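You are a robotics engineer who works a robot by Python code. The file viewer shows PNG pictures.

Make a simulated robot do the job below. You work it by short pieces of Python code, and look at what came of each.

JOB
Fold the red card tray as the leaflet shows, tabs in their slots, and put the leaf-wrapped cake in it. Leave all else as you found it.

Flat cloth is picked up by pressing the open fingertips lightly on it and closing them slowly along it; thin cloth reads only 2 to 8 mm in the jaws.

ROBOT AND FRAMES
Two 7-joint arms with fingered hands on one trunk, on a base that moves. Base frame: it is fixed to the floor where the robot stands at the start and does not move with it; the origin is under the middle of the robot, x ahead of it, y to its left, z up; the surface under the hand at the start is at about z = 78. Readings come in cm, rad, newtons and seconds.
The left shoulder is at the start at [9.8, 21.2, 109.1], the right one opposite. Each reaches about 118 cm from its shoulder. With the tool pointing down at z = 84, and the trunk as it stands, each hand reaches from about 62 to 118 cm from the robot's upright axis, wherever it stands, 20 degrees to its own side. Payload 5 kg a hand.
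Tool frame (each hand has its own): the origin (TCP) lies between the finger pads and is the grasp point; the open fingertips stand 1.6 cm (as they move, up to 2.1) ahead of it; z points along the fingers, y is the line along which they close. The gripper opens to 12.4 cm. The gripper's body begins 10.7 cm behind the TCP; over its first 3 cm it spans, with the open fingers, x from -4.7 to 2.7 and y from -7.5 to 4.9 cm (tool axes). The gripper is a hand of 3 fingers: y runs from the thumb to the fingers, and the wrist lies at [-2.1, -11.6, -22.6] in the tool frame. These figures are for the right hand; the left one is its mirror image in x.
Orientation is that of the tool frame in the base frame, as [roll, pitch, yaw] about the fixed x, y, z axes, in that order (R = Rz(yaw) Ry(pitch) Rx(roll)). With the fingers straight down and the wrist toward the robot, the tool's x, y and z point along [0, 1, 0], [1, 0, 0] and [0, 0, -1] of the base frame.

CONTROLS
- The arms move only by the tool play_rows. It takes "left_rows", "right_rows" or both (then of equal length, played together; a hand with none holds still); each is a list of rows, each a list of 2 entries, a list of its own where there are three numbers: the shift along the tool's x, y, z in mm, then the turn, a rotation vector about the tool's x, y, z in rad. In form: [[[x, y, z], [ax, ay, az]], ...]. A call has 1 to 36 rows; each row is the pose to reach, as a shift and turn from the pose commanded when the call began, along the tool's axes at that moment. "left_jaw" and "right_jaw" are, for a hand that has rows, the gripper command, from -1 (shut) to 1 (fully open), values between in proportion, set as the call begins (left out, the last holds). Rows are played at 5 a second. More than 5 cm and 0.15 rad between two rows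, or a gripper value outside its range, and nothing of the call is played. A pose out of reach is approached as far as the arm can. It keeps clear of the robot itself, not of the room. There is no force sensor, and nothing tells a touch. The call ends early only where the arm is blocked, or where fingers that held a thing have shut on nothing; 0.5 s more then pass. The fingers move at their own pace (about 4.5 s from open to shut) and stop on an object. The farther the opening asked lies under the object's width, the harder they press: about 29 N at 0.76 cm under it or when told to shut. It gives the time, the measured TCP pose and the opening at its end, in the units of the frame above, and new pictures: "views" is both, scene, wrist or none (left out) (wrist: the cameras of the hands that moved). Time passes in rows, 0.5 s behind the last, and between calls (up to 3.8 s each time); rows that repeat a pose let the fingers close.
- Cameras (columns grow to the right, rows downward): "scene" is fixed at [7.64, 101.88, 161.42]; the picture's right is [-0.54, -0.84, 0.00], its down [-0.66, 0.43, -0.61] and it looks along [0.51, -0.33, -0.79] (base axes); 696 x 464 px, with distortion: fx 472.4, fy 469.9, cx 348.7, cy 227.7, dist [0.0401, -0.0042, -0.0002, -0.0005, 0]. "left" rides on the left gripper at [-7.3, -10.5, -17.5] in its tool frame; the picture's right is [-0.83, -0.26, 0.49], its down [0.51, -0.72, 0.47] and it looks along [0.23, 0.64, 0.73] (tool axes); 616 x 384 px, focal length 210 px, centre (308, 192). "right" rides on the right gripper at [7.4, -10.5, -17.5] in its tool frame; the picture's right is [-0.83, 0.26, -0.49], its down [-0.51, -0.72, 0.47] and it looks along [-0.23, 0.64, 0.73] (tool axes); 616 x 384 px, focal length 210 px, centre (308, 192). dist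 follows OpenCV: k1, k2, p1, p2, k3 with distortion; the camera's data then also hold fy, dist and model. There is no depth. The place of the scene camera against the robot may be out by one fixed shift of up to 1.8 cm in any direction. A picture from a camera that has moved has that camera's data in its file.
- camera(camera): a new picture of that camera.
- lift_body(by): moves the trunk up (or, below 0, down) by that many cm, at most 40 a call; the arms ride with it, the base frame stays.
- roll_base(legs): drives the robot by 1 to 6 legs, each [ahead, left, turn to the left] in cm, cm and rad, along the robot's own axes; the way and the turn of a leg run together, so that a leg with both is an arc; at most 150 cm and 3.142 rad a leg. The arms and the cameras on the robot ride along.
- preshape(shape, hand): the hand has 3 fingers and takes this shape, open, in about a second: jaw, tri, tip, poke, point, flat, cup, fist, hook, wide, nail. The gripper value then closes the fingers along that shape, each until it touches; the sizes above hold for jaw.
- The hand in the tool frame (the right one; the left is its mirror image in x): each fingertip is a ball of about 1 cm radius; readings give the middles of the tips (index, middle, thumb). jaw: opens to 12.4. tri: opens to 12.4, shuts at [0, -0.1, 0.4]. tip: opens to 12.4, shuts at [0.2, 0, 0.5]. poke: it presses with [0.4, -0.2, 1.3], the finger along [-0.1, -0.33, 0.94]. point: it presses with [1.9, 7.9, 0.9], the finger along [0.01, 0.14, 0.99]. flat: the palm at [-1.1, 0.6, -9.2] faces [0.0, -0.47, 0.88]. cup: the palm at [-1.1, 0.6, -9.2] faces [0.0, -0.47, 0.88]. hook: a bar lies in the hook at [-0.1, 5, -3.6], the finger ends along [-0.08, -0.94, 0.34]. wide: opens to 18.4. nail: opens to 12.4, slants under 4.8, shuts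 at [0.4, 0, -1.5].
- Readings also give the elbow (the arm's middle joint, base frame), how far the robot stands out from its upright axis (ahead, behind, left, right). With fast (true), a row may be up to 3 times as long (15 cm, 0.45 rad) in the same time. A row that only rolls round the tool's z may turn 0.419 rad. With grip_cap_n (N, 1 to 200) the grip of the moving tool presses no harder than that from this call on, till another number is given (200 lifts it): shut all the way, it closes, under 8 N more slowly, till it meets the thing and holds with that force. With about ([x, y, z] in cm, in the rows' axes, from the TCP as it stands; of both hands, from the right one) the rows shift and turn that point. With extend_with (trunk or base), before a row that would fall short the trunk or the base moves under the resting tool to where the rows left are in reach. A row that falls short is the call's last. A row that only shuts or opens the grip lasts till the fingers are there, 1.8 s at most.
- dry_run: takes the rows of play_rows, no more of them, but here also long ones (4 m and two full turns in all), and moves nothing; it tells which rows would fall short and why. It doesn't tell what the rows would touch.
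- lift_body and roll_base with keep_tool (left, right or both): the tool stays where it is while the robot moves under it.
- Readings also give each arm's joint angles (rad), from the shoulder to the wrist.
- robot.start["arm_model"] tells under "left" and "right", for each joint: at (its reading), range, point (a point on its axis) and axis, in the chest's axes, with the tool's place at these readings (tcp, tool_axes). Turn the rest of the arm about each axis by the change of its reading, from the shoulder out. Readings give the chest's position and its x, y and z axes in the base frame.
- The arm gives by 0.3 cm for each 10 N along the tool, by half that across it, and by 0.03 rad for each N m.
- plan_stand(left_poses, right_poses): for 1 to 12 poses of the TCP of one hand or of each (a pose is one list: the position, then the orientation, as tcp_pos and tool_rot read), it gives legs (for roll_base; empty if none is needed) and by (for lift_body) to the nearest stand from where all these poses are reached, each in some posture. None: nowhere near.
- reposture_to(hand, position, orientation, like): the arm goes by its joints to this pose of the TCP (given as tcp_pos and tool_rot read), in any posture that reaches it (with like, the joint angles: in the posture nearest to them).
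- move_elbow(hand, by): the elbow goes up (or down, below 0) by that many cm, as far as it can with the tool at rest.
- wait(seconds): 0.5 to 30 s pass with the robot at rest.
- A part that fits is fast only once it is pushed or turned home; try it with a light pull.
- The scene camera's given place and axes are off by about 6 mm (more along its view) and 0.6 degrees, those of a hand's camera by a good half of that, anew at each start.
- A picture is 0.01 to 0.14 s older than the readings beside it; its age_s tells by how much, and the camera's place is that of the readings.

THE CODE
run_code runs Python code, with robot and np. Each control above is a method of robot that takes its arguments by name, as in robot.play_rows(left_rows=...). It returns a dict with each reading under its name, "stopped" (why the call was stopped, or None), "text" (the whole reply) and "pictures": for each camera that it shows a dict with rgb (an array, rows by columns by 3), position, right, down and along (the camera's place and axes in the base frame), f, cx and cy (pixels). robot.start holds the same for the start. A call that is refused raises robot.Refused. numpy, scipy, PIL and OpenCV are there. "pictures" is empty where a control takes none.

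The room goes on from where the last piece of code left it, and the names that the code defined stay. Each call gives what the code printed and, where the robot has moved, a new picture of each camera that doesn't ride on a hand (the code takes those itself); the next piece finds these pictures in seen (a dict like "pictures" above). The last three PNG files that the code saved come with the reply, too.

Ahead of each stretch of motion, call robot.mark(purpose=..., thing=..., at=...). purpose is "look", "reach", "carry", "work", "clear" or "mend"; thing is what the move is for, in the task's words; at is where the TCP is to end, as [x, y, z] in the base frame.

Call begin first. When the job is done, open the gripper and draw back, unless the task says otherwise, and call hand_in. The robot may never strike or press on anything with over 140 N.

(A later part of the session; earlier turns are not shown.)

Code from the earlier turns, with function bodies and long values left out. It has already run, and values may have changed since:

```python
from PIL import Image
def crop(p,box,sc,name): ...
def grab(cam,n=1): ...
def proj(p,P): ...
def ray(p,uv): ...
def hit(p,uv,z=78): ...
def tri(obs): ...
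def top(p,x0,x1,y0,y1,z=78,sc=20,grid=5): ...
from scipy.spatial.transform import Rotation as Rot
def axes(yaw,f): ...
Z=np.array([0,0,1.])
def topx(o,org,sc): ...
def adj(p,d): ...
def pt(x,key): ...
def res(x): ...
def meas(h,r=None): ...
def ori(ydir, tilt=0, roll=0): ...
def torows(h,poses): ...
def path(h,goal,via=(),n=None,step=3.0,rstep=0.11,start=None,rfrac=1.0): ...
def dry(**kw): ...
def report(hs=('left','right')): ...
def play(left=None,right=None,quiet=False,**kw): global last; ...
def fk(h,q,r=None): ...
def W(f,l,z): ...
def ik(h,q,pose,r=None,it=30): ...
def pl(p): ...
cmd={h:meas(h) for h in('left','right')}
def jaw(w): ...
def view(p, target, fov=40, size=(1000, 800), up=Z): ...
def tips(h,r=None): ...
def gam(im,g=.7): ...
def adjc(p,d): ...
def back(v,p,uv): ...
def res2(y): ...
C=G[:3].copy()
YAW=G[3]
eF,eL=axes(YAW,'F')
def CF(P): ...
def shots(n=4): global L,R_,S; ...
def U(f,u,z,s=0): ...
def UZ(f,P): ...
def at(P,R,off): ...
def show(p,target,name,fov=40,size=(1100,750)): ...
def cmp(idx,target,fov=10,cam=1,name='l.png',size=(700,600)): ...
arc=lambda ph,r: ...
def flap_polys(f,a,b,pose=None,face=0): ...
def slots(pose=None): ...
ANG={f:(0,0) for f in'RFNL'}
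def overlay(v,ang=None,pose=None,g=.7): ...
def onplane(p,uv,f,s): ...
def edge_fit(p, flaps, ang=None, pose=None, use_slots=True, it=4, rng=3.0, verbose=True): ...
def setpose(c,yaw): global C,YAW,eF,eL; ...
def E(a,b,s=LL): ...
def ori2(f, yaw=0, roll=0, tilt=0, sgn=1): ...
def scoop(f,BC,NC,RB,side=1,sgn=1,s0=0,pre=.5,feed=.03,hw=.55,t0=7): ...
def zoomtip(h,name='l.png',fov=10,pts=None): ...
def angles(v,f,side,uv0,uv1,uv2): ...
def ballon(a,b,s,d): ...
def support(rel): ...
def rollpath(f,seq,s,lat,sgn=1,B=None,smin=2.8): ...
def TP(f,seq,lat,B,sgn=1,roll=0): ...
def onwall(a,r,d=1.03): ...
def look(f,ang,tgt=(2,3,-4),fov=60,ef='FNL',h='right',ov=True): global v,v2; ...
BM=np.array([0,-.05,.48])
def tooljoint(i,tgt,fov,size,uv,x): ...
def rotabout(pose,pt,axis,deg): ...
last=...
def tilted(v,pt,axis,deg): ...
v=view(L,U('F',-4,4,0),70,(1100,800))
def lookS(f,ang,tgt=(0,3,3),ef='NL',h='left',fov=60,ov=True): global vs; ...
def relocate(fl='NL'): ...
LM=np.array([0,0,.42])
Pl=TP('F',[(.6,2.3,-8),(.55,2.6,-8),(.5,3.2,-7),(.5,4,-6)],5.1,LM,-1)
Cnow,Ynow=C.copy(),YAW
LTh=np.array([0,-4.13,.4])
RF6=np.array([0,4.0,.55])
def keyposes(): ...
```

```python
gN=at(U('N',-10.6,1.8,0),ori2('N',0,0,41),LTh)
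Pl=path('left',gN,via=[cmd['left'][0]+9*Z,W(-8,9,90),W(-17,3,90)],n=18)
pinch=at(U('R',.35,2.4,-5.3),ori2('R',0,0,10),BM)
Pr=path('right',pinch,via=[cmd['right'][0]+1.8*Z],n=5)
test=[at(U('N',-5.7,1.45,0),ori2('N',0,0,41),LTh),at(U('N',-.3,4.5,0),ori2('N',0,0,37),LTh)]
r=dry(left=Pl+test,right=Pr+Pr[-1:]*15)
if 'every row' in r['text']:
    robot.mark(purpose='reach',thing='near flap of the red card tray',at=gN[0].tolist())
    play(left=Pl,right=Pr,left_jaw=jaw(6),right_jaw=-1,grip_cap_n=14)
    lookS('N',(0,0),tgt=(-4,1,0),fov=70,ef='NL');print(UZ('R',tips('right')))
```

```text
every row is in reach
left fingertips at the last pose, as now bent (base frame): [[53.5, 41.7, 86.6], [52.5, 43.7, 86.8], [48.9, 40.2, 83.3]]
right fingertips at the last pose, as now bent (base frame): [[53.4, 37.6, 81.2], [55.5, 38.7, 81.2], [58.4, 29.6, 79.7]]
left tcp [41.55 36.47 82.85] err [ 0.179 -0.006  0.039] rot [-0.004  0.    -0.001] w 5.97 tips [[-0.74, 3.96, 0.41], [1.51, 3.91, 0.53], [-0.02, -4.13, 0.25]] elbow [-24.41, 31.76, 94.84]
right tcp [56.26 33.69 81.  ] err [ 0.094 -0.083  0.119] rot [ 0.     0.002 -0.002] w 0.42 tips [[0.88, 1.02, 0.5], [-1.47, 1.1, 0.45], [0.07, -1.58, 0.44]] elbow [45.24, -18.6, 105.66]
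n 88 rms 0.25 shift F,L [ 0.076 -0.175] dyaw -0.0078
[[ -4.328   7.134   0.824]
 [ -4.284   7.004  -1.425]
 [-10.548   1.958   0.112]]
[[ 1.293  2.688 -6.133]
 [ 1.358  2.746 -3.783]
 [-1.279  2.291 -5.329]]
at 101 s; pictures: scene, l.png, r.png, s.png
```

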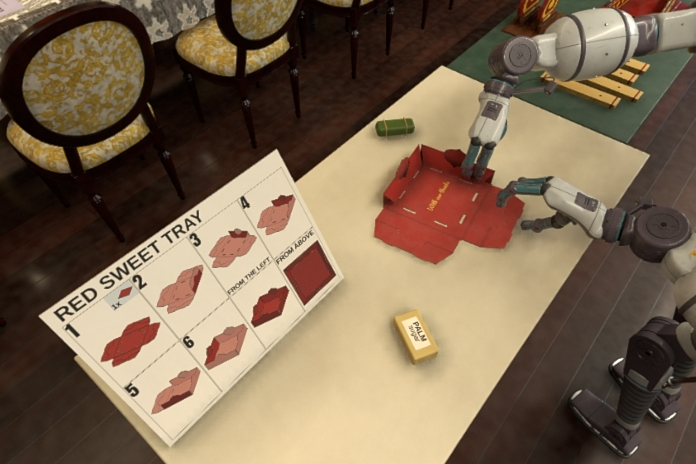

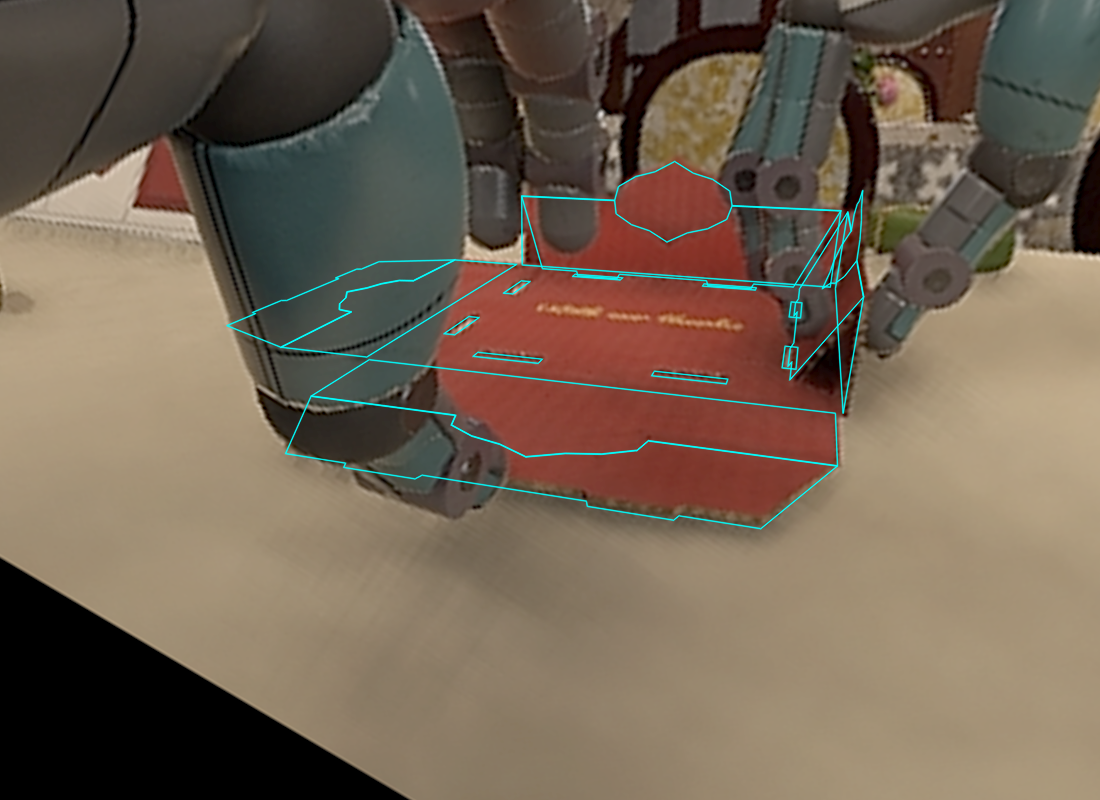

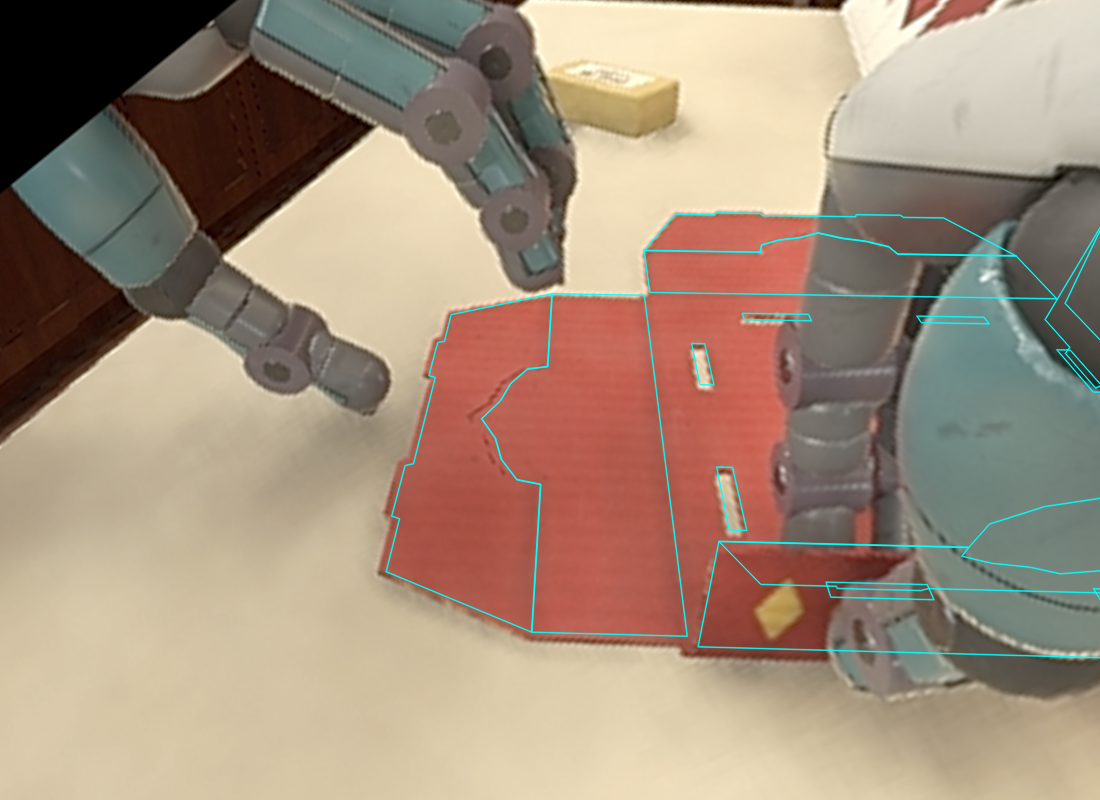

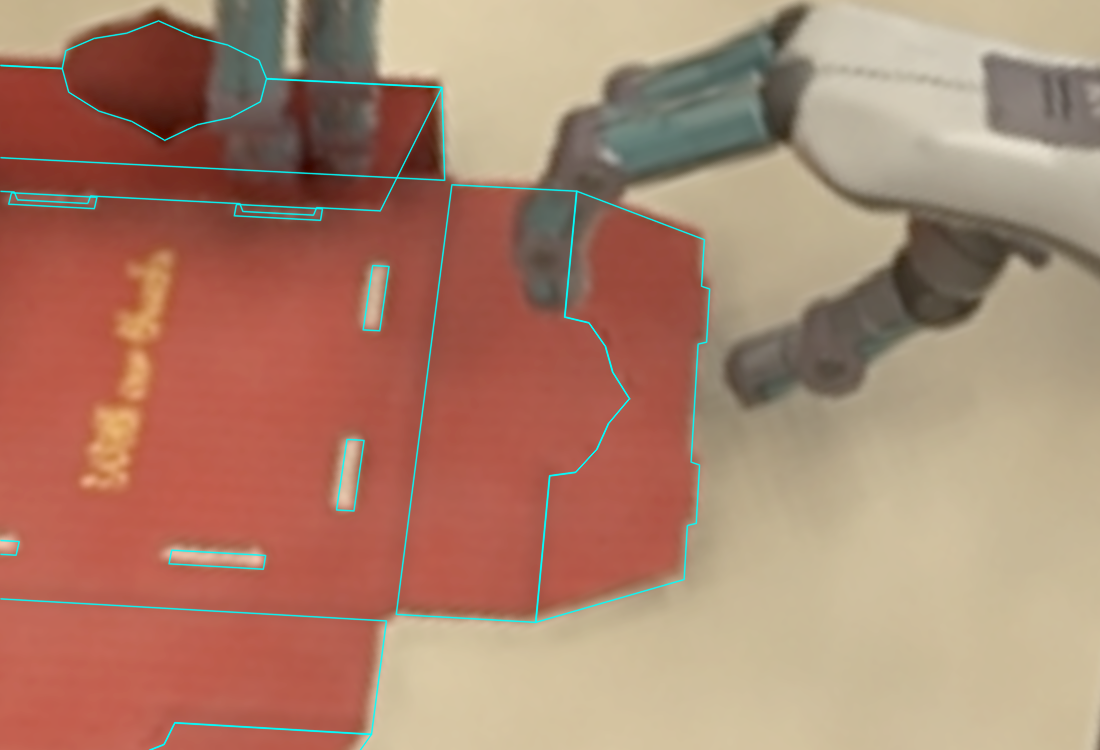

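```python
relocate()
lift=[rotabout(pinch,W(9.5,0,78),eL,d) for d in(1.5,4,7,9.7)];print(CF(lift[-1][0]))
robot.mark(purpose='carry',thing='red card tray',at=lift[-1][0].tolist())
play(right=lift,left=path('left',at(U('N',-10.1,1.55,0),ori2('N',0,0,41),LTh),n=4))
shots(4)
v=view(L,U('N',-4,3,0),70,(1100,800));Image.fromarray(overlay(tilted(v,W(9.5,0,78),eL,9.7))).save('l.png')
vs=view(S,W(-3,0,81),28,(1200,800));Image.fromarray(overlay(tilted(vs,W(9.5,0,78),eL,9.7))).save('s.png')
```

```text
n 88 rms 0.25 shift F,L [ 0.076 -0.175] dyaw -0.0078
[-4.618 -8.946 83.336]
left tcp [42.03 36.62 82.58] err [0.081 0.007 0.019] rot [-0.003  0.002 -0.001] w 5.97 tips [[-0.74, 3.96, 0.41], [1.51, 3.91, 0.53], [-0.02, -4.13, 0.25]] elbow [-23.91, 32.35, 94.48]
right tcp [56.75 34.14 83.33] err [-0.039  0.053 -0.006] rot [-0.001 -0.003 -0.003] w 0.44 tips [[0.88, 1.02, 0.5], [-1.42, 1.05, 0.53], [0.1, -1.57, 0.42]] elbow [47.07, -14.87, 108.93]
at 103 s; pictures: scene, l.png, s.png
```

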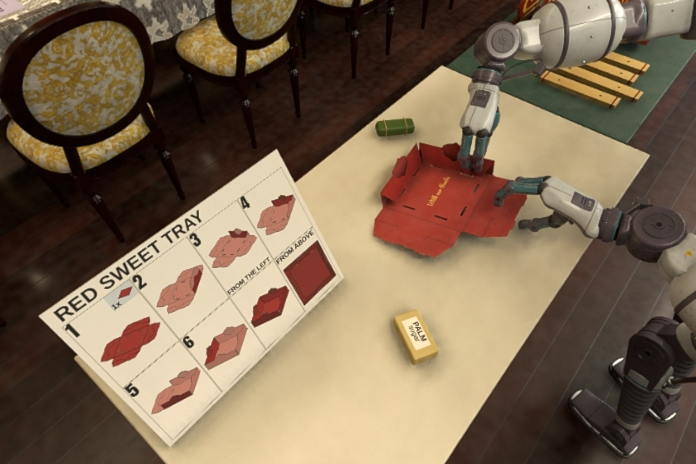

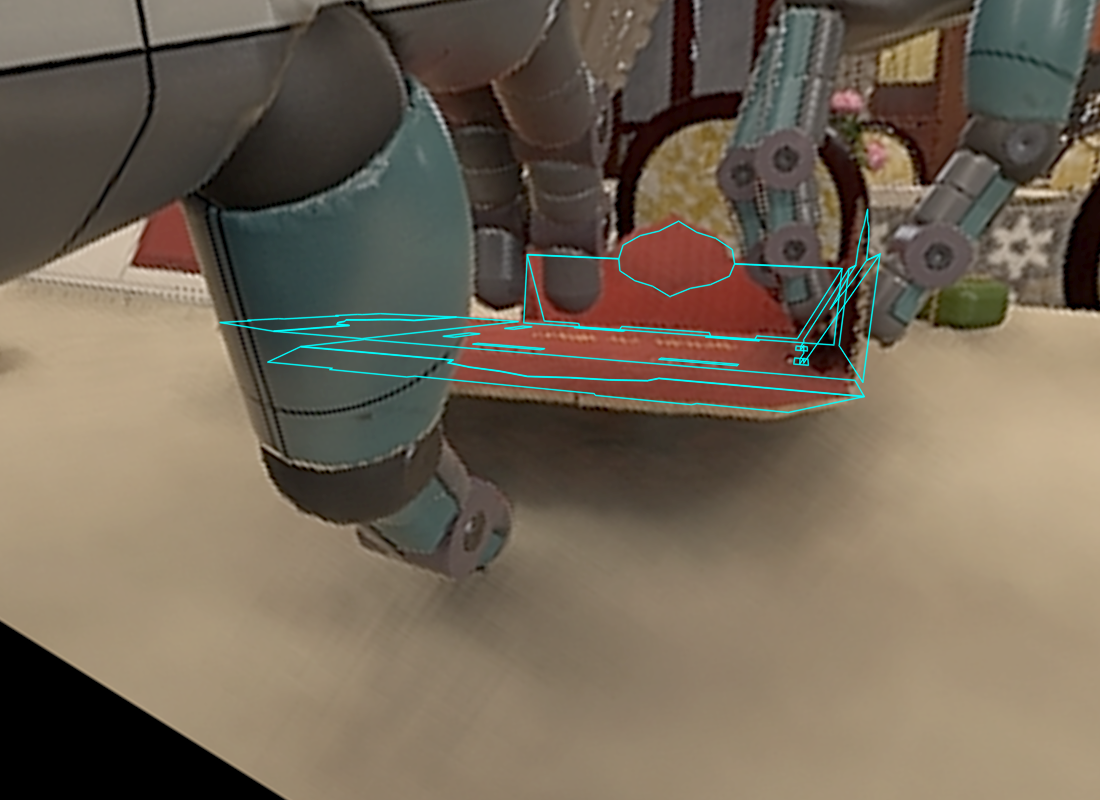

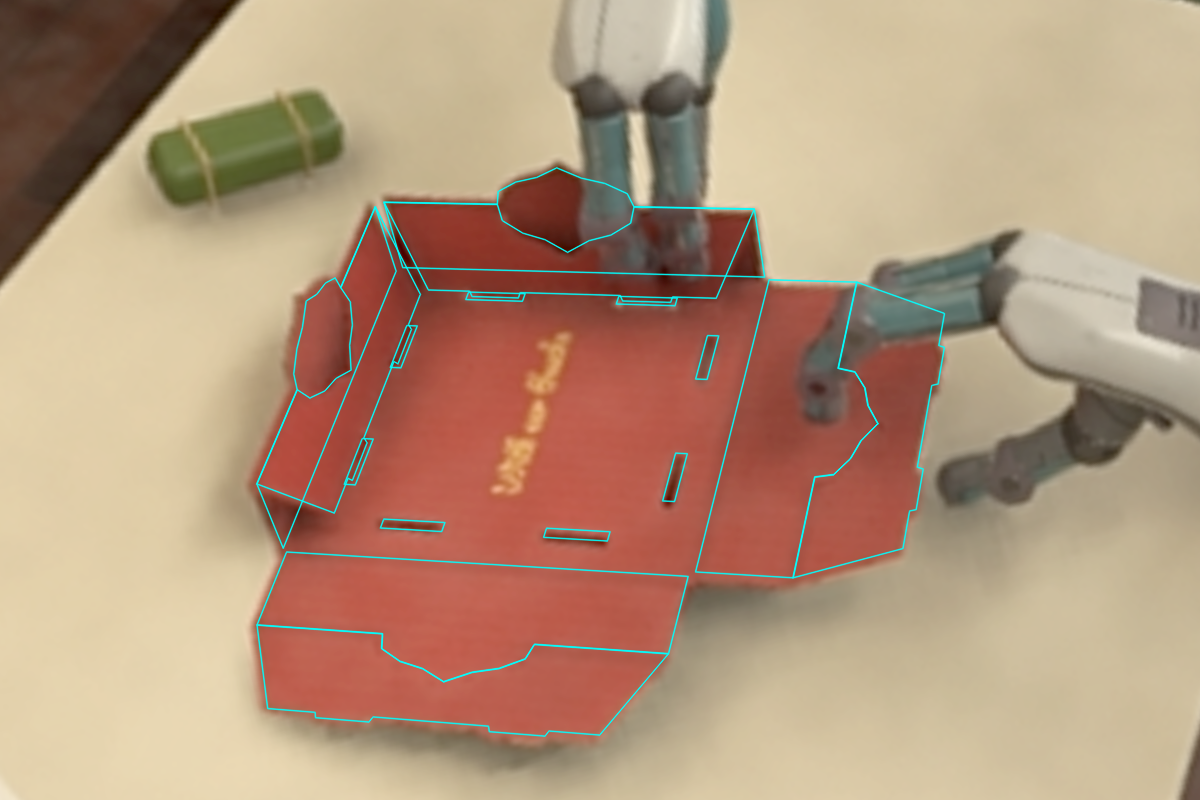

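```python
Pl=TP('N',[(-9,1.5,41),(-7.3,1.5,41),(-6,1.5,41),(-5.5,1.5,41)],0,LTh)
robot.mark(purpose='reach',thing='near flap of the red card tray',at=Pl[-1][0].tolist())
play(left=Pl)
Pr=[]
for i in range(1,15):
    k=i/14;y=1.1+2.9*min(1,i/10)
    Pr.append(at(U('R',np.interp(k,[0,.15,.72,1],[1.5,2.2,5.5,5.5]),np.interp(k,[0,.3,.55,.8,1],[5.1,4.9,4.1,2.8,.45]),np.interp(k,[0,.25,.8,1],[-4.6,-4.2,2.2,2.4])),ori2('R',0,9.7*max(0,1-k/.8),10-15*min(1,k/.8)),np.array([0,y,.55])))
print(Pr[0][0]-cmd['right'][0],Rot.from_matrix(Pr[0][1]@cmd['right'][1].T).as_rotvec())
robot.mark(purpose='work',thing='base of the red card tray',at=Pr[-1][0].tolist())
play(right=Pr,right_jaw=jaw(6))
lookS('N',(25,5),tgt=(0,2,0),fov=70,ef='L');print(UZ('R',tips('right')))
```

```text
left tcp [46.09 38.71 82.58] err [0.035 0.023 0.069] rot [-0.003  0.002 -0.001] w 6.0 tips [[-0.78, 4.0, 0.5], [1.51, 3.91, 0.53], [0.07, -4.25, 0.37]] elbow [-19.87, 35.54, 93.04]
[ 0.235 -0.058  0.046] [-0.015 -0.024 -0.003]
right tcp [62.65 38.26 80.07] err [0.061 0.09  0.723] rot [ 0.011  0.008 -0.002] w 5.84 tips [[0.82, 3.84, 0.45], [-1.43, 3.81, 0.53], [-0.05, -4.19, 0.44]] elbow [46.89, -6.74, 112.76]
n 22 rms 0.52 shift F,L [-0.036  0.067] dyaw -0.0015
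[[ 0.546  6.766  0.818]
 [ 0.625  6.794 -1.483]
 [-5.622  1.544 -0.034]]
[[ 5.415  1.341  1.681]
 [ 5.374  1.258  3.931]
 [-2.595  1.939  2.536]]
at 107 s; pictures: scene, l.png, r.png, s.png
```

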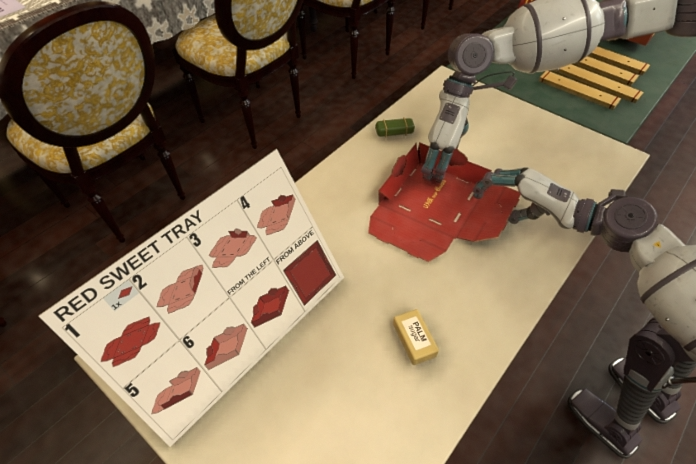

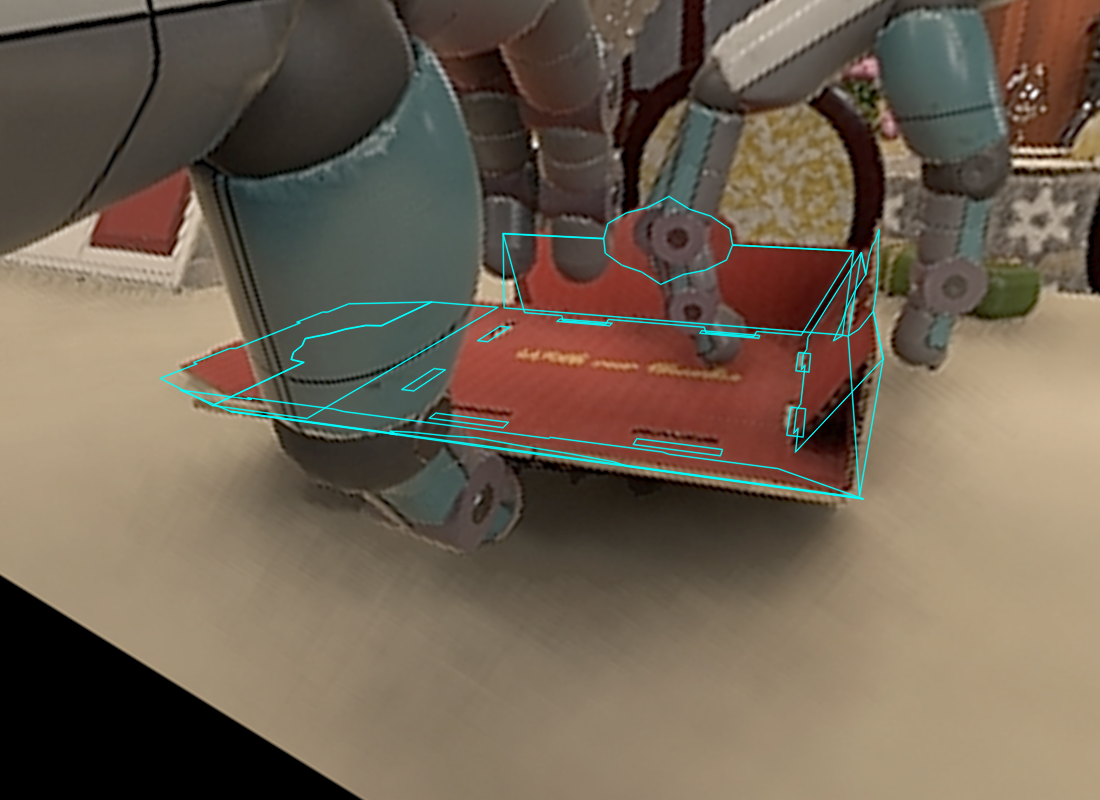

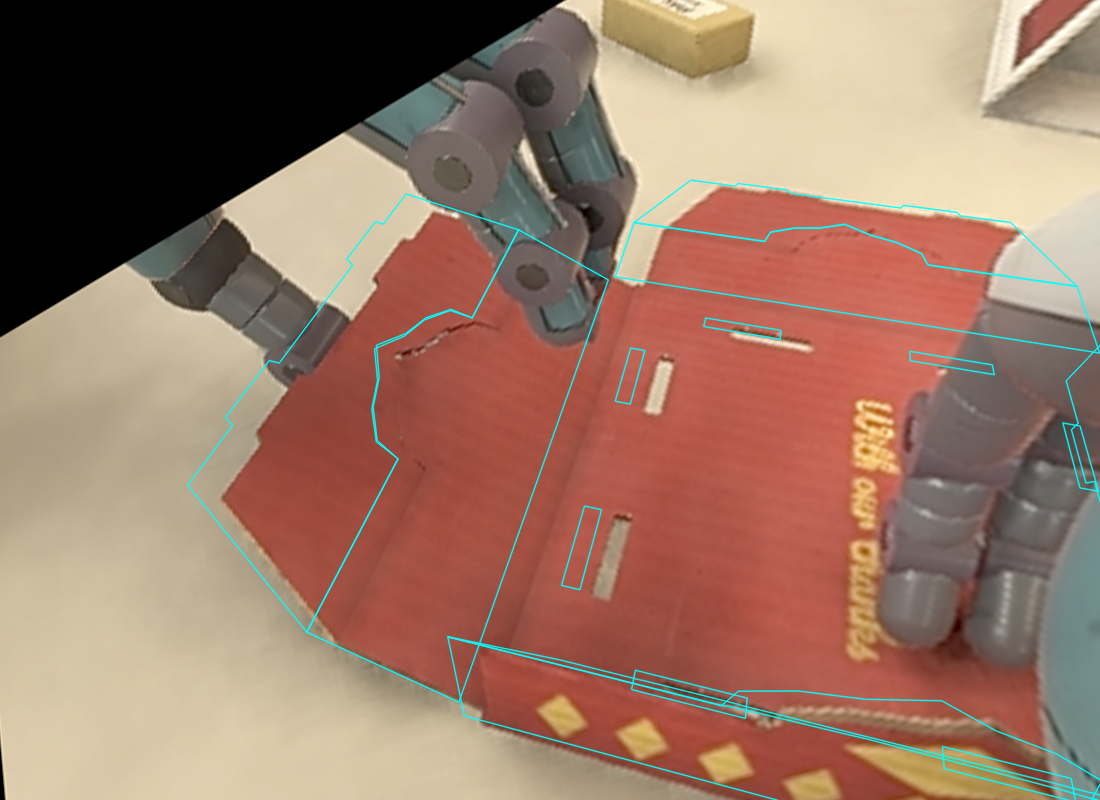

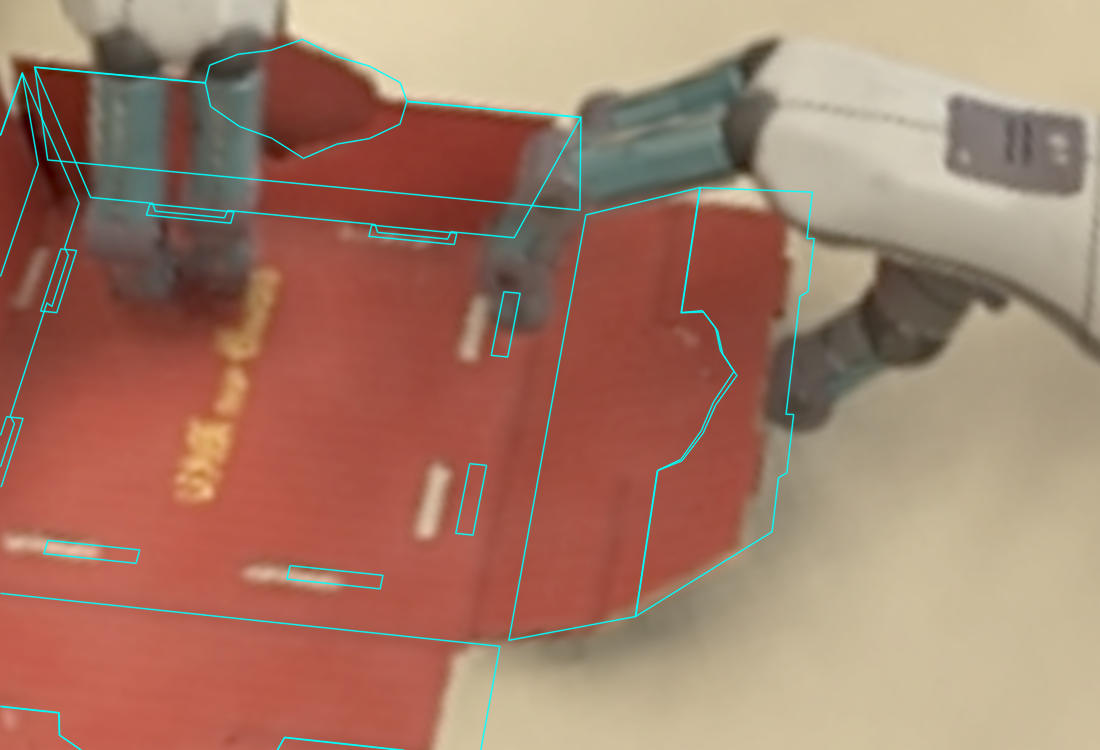

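```python
setpose(C+1.1*eF,YAW-.02);relocate('L');relocate('L');print(UZ('N',tips('left')))
Pl=TP('N',[(-5.7,1.6,41)]+[(*onwall(a,r,1.0),t) for a,r,t in[(33,5.3,41),(44,5.0,40),(56,4.8,39),(68,4.7,38),(79,4.6,37),(88,4.5,37)]],0,LTh)
print(Pl[0][0]-cmd['left'][0])
r=dry(left=Pl)
if 'every row' in r['text'] and np.linalg.norm(Pl[0][0]-cmd['left'][0])<1.6:
    robot.mark(purpose='work',thing='near wall of the red card tray',at=Pl[-1][0].tolist())
    play(left=Pl,right=[(cmd['right'][0]-.2*Z,cmd['right'][1])])
    lookS('N',(86,0),tgt=(0,3,0),fov=70,ef='L')
```

```text
n 47 rms 0.17 shift F,L [0.003 0.075] dyaw -0.007
n 47 rms 0.17 shift F,L [-0.    0.08] dyaw -0.001
[[-0.532  6.766  1.074]
 [-0.513  6.794 -1.228]
 [-6.72   1.544  0.383]]
[0.666 0.691 0.1  ]
every row is in reach
left fingertips at the last pose, as now bent (base frame): [[54.6, 42.1, 87.2], [53.6, 44.2, 87.2], [48.3, 40.0, 82.5]]
left tcp [51.   41.23 85.3 ] err [-0.012 -0.177  0.003] rot [-0.001  0.001 -0.004] w 5.97 tips [[-0.79, 3.83, 0.5], [1.51, 3.91, 0.53], [-0.05, -4.03, 0.46]] elbow [-13.53, 43.84, 93.06]
right tcp [62.63 38.19 80.16] err [0.041 0.02  1.013] rot [ 0.021  0.008 -0.   ] w 5.94 tips [[0.89, 3.77, 0.43], [-1.47, 3.98, 0.51], [-0.05, -4.19, 0.44]] elbow [46.81, -6.79, 112.86]
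n 47 rms 0.14 shift F,L [0.036 0.091] dyaw -0.0035
[[ 5.173  9.202  0.96 ]
 [ 5.265  9.226 -1.34 ]
 [-1.131  4.511  0.192]]
at 109 s; pictures: scene, l.png, r.png, s.png
```

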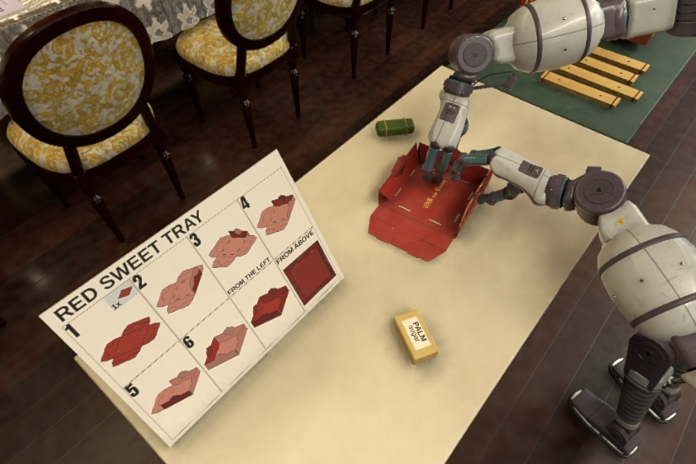

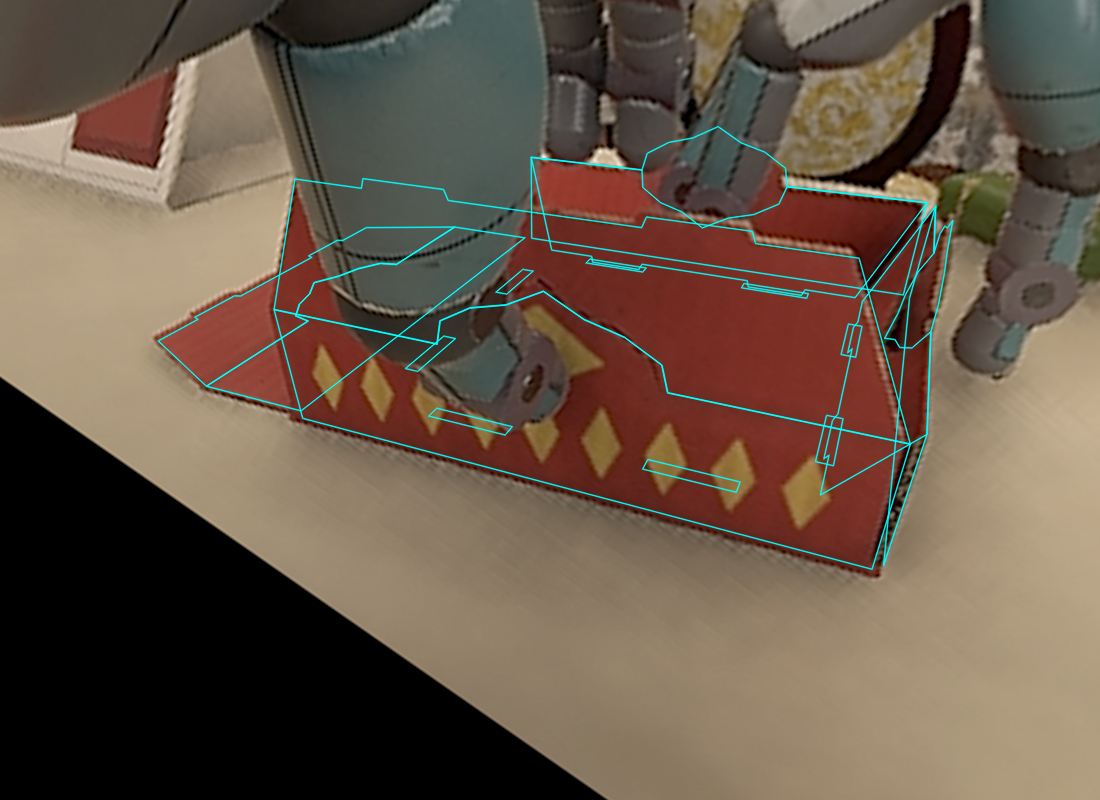

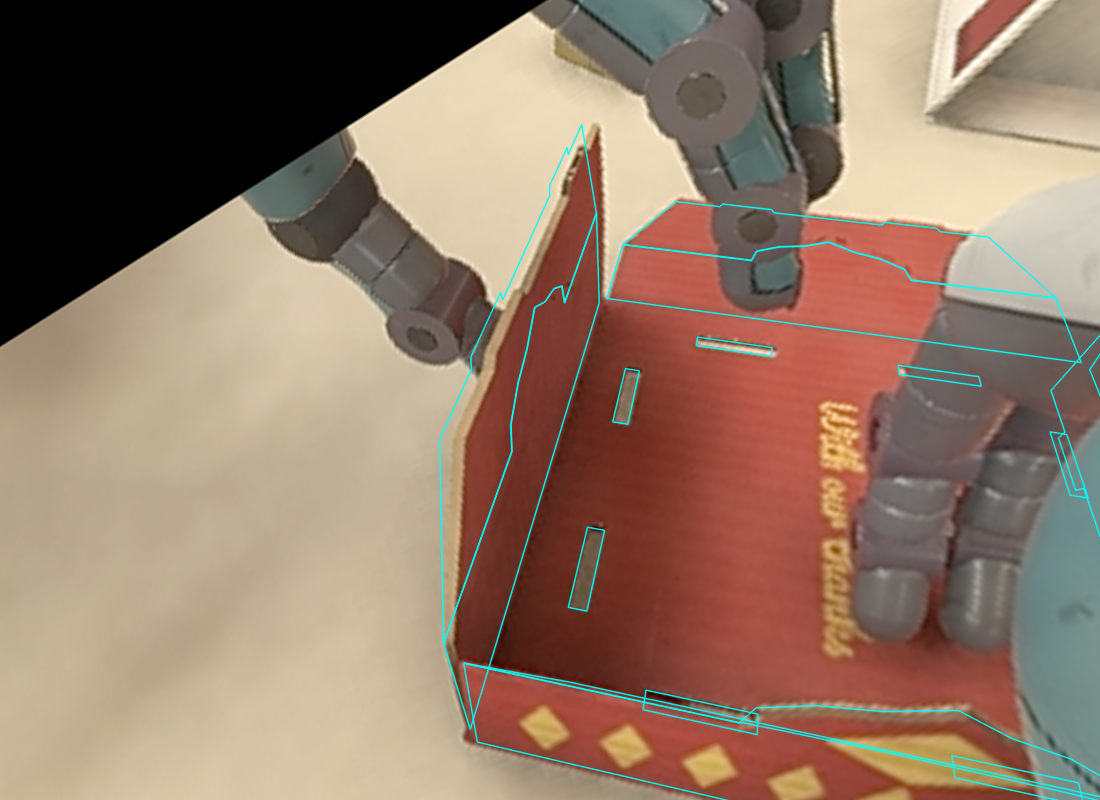

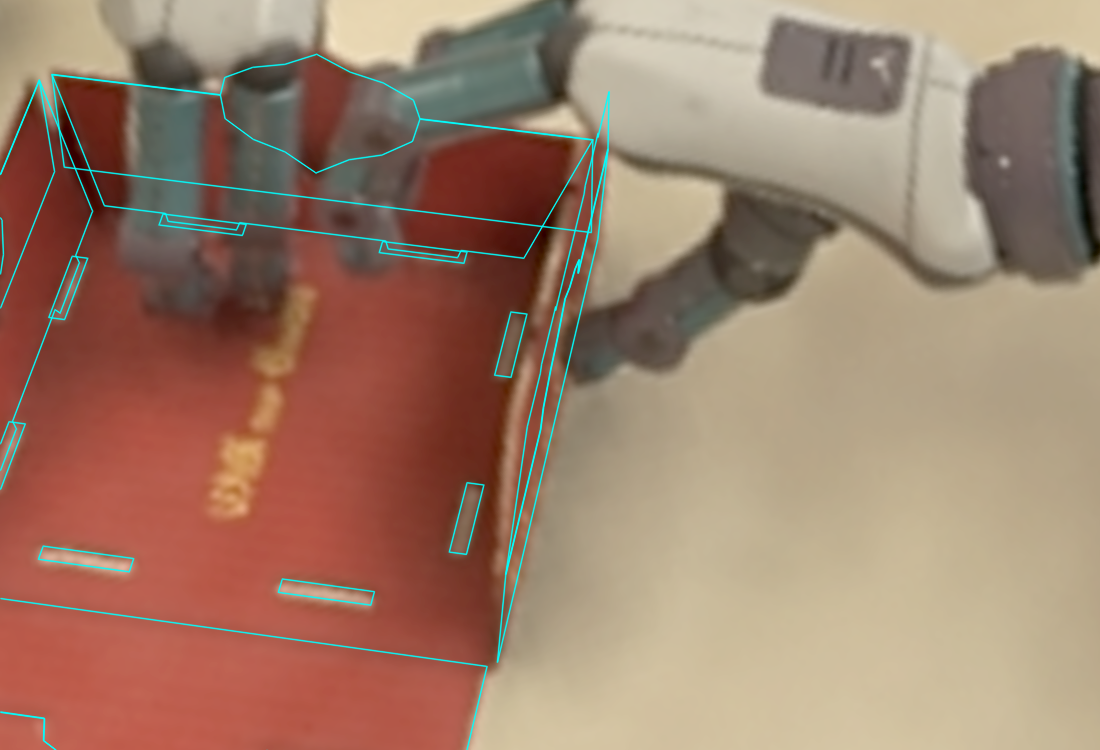

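```python
Pl=[]
for i,(u,z,s,t) in enumerate([(3.3,8.8,.1,37),(.6,8.4,.4,38),(-2.2,8.2,1,39),(-4.9,8.1,2,40),(-7.1,7.9,3.1,40),(-8.7,7.1,4.2,40),(-9.3,5.9,4.9,40),(-9.1,4.9,5.1,40)]):
    Pl.append(at(U('N',u,z,s),ori2('N',0,0,t),np.array([0,3.95-1.7*min(1,(i+1)/6.2),.52])))
LF2=np.array([0,2.25,.52])
Pl+=TP('N',[(-8.1,4.7,40),(-6.6,5.65,40),(-4.6,6.65,41),(-2.2,7.3,41),(0,7.5,41)],5.1,LF2)
r=dry(left=Pl+TP('N',[(2.3,6.2,35),(2.8,4.5,12),(2.2,2.2,-10)],5.1,LF2))
if 'every row' in r['text']:
    robot.mark(purpose='work',thing='inner panel of the near wall',at=Pl[-1][0].tolist())
    play(left=Pl,left_jaw=jaw(2.6),grip_cap_n=25)
    lookS('N',(88,30),tgt=(0,4,3),fov=70,ef='L')
```

```text
every row is in reach
left fingertips at the last pose, as now bent (base frame): [[55.4, 36.8, 79.9], [54.4, 38.9, 79.9], [48.0, 34.2, 81.4]]
left tcp [49.76 34.95 84.23] err [ 0.13  -0.162 -0.186] rot [-0.001 -0.     0.001] w 2.56 tips [[-0.83, 2.33, 0.54], [1.45, 2.24, 0.55], [-0.01, -2.32, 0.46]] elbow [-15.6, 36.8, 90.76]
n 47 rms 0.15 shift F,L [0.045 0.102] dyaw -0.0025
[[ 0.122  7.352  6.13 ]
 [ 0.059  7.283  3.85 ]
 [-3.44   4.361  5.315]]
at 113 s; pictures: scene, l.png, r.png, s.png
```

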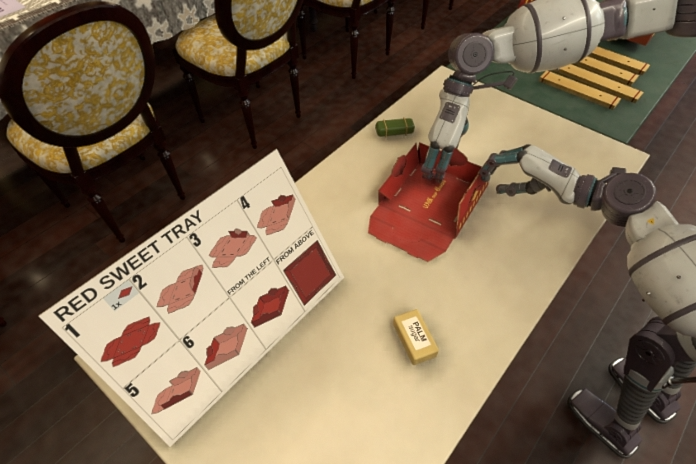

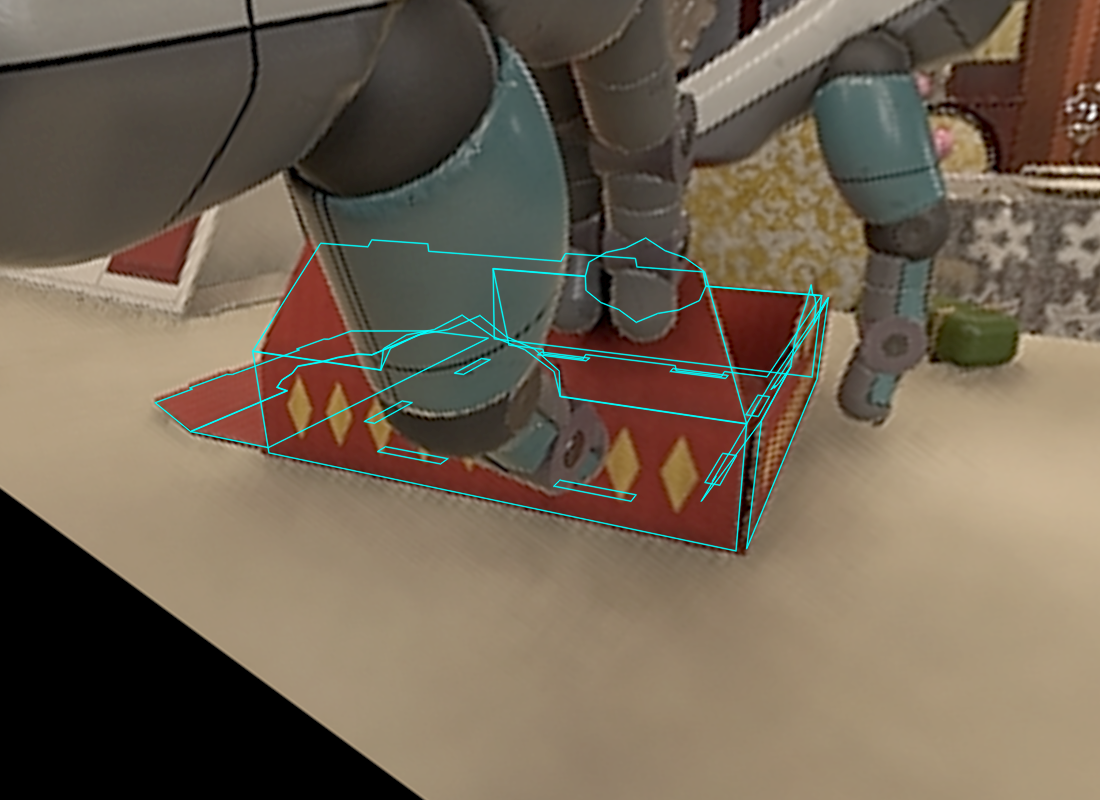

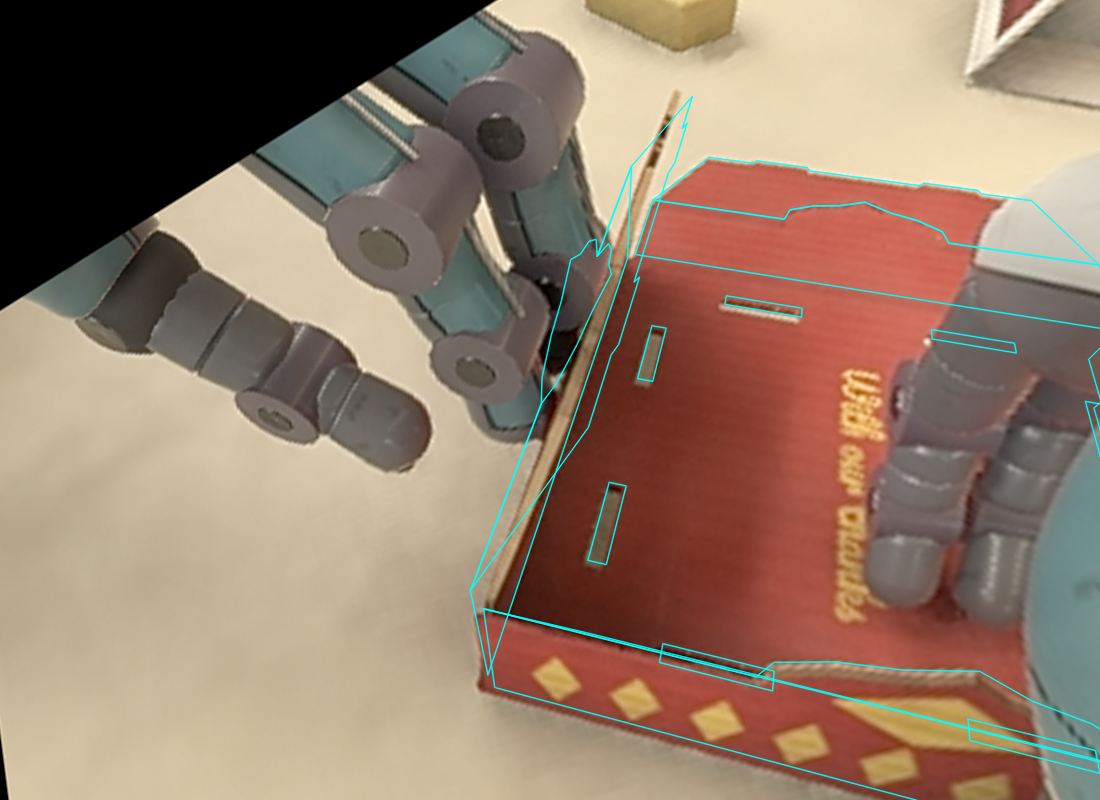

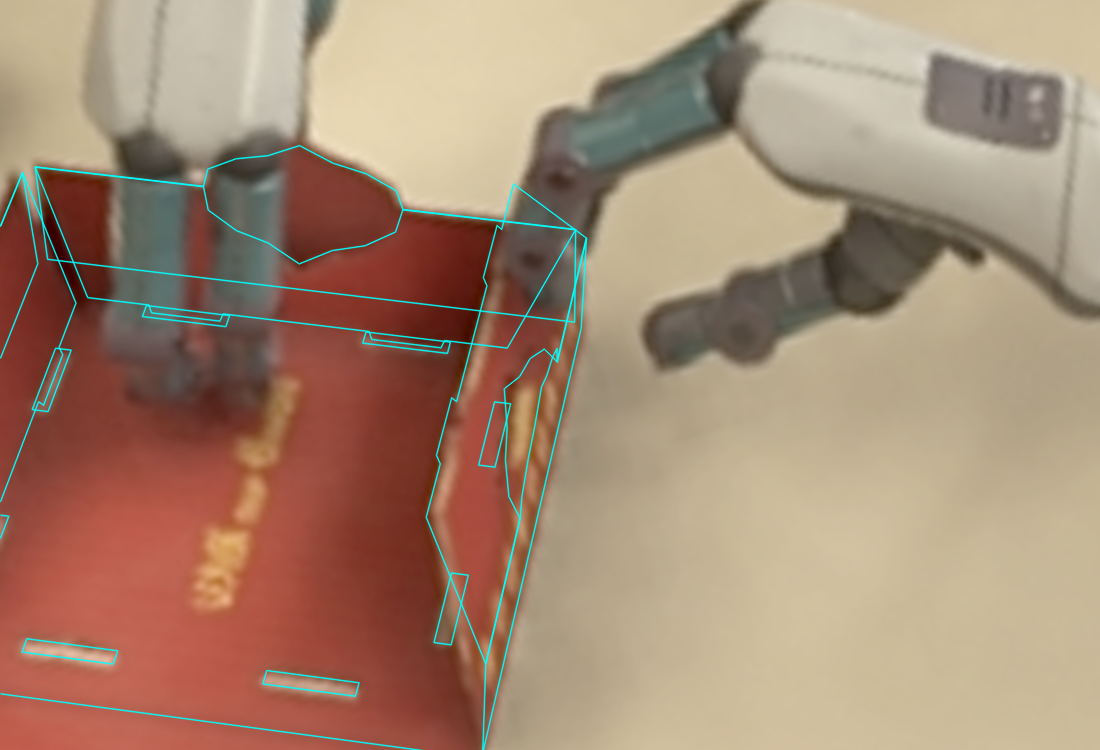

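```python
Pl=TP('N',[(.9,7.35,41),(1.7,6.85,38),(2.25,6.15,31),(2.6,5.35,23),(2.75,4.6,15)],5.1,LF2)
robot.mark(purpose='work',thing='inner panel of the near wall',at=Pl[-1][0].tolist())
play(left=Pl)
lookS('N',(90,103),tgt=(1,3,4),fov=60,ef='L')
```

```text
left tcp [52.03 36.26 82.64] err [0.157 0.087 0.12 ] rot [ 0.003 -0.006  0.002] w 2.57 tips [[-0.83, 2.33, 0.54], [1.45, 2.24, 0.55], [-0.01, -2.32, 0.46]] elbow [-4.74, 46.11, 91.09]
n 47 rms 0.14 shift F,L [0.043 0.113] dyaw -0.0028
[[ 3.012  4.738  5.915]
 [ 2.924  4.704  3.635]
 [-1.494  3.581  5.101]]
at 115 s; pictures: scene, l.png, r.png, s.png
```

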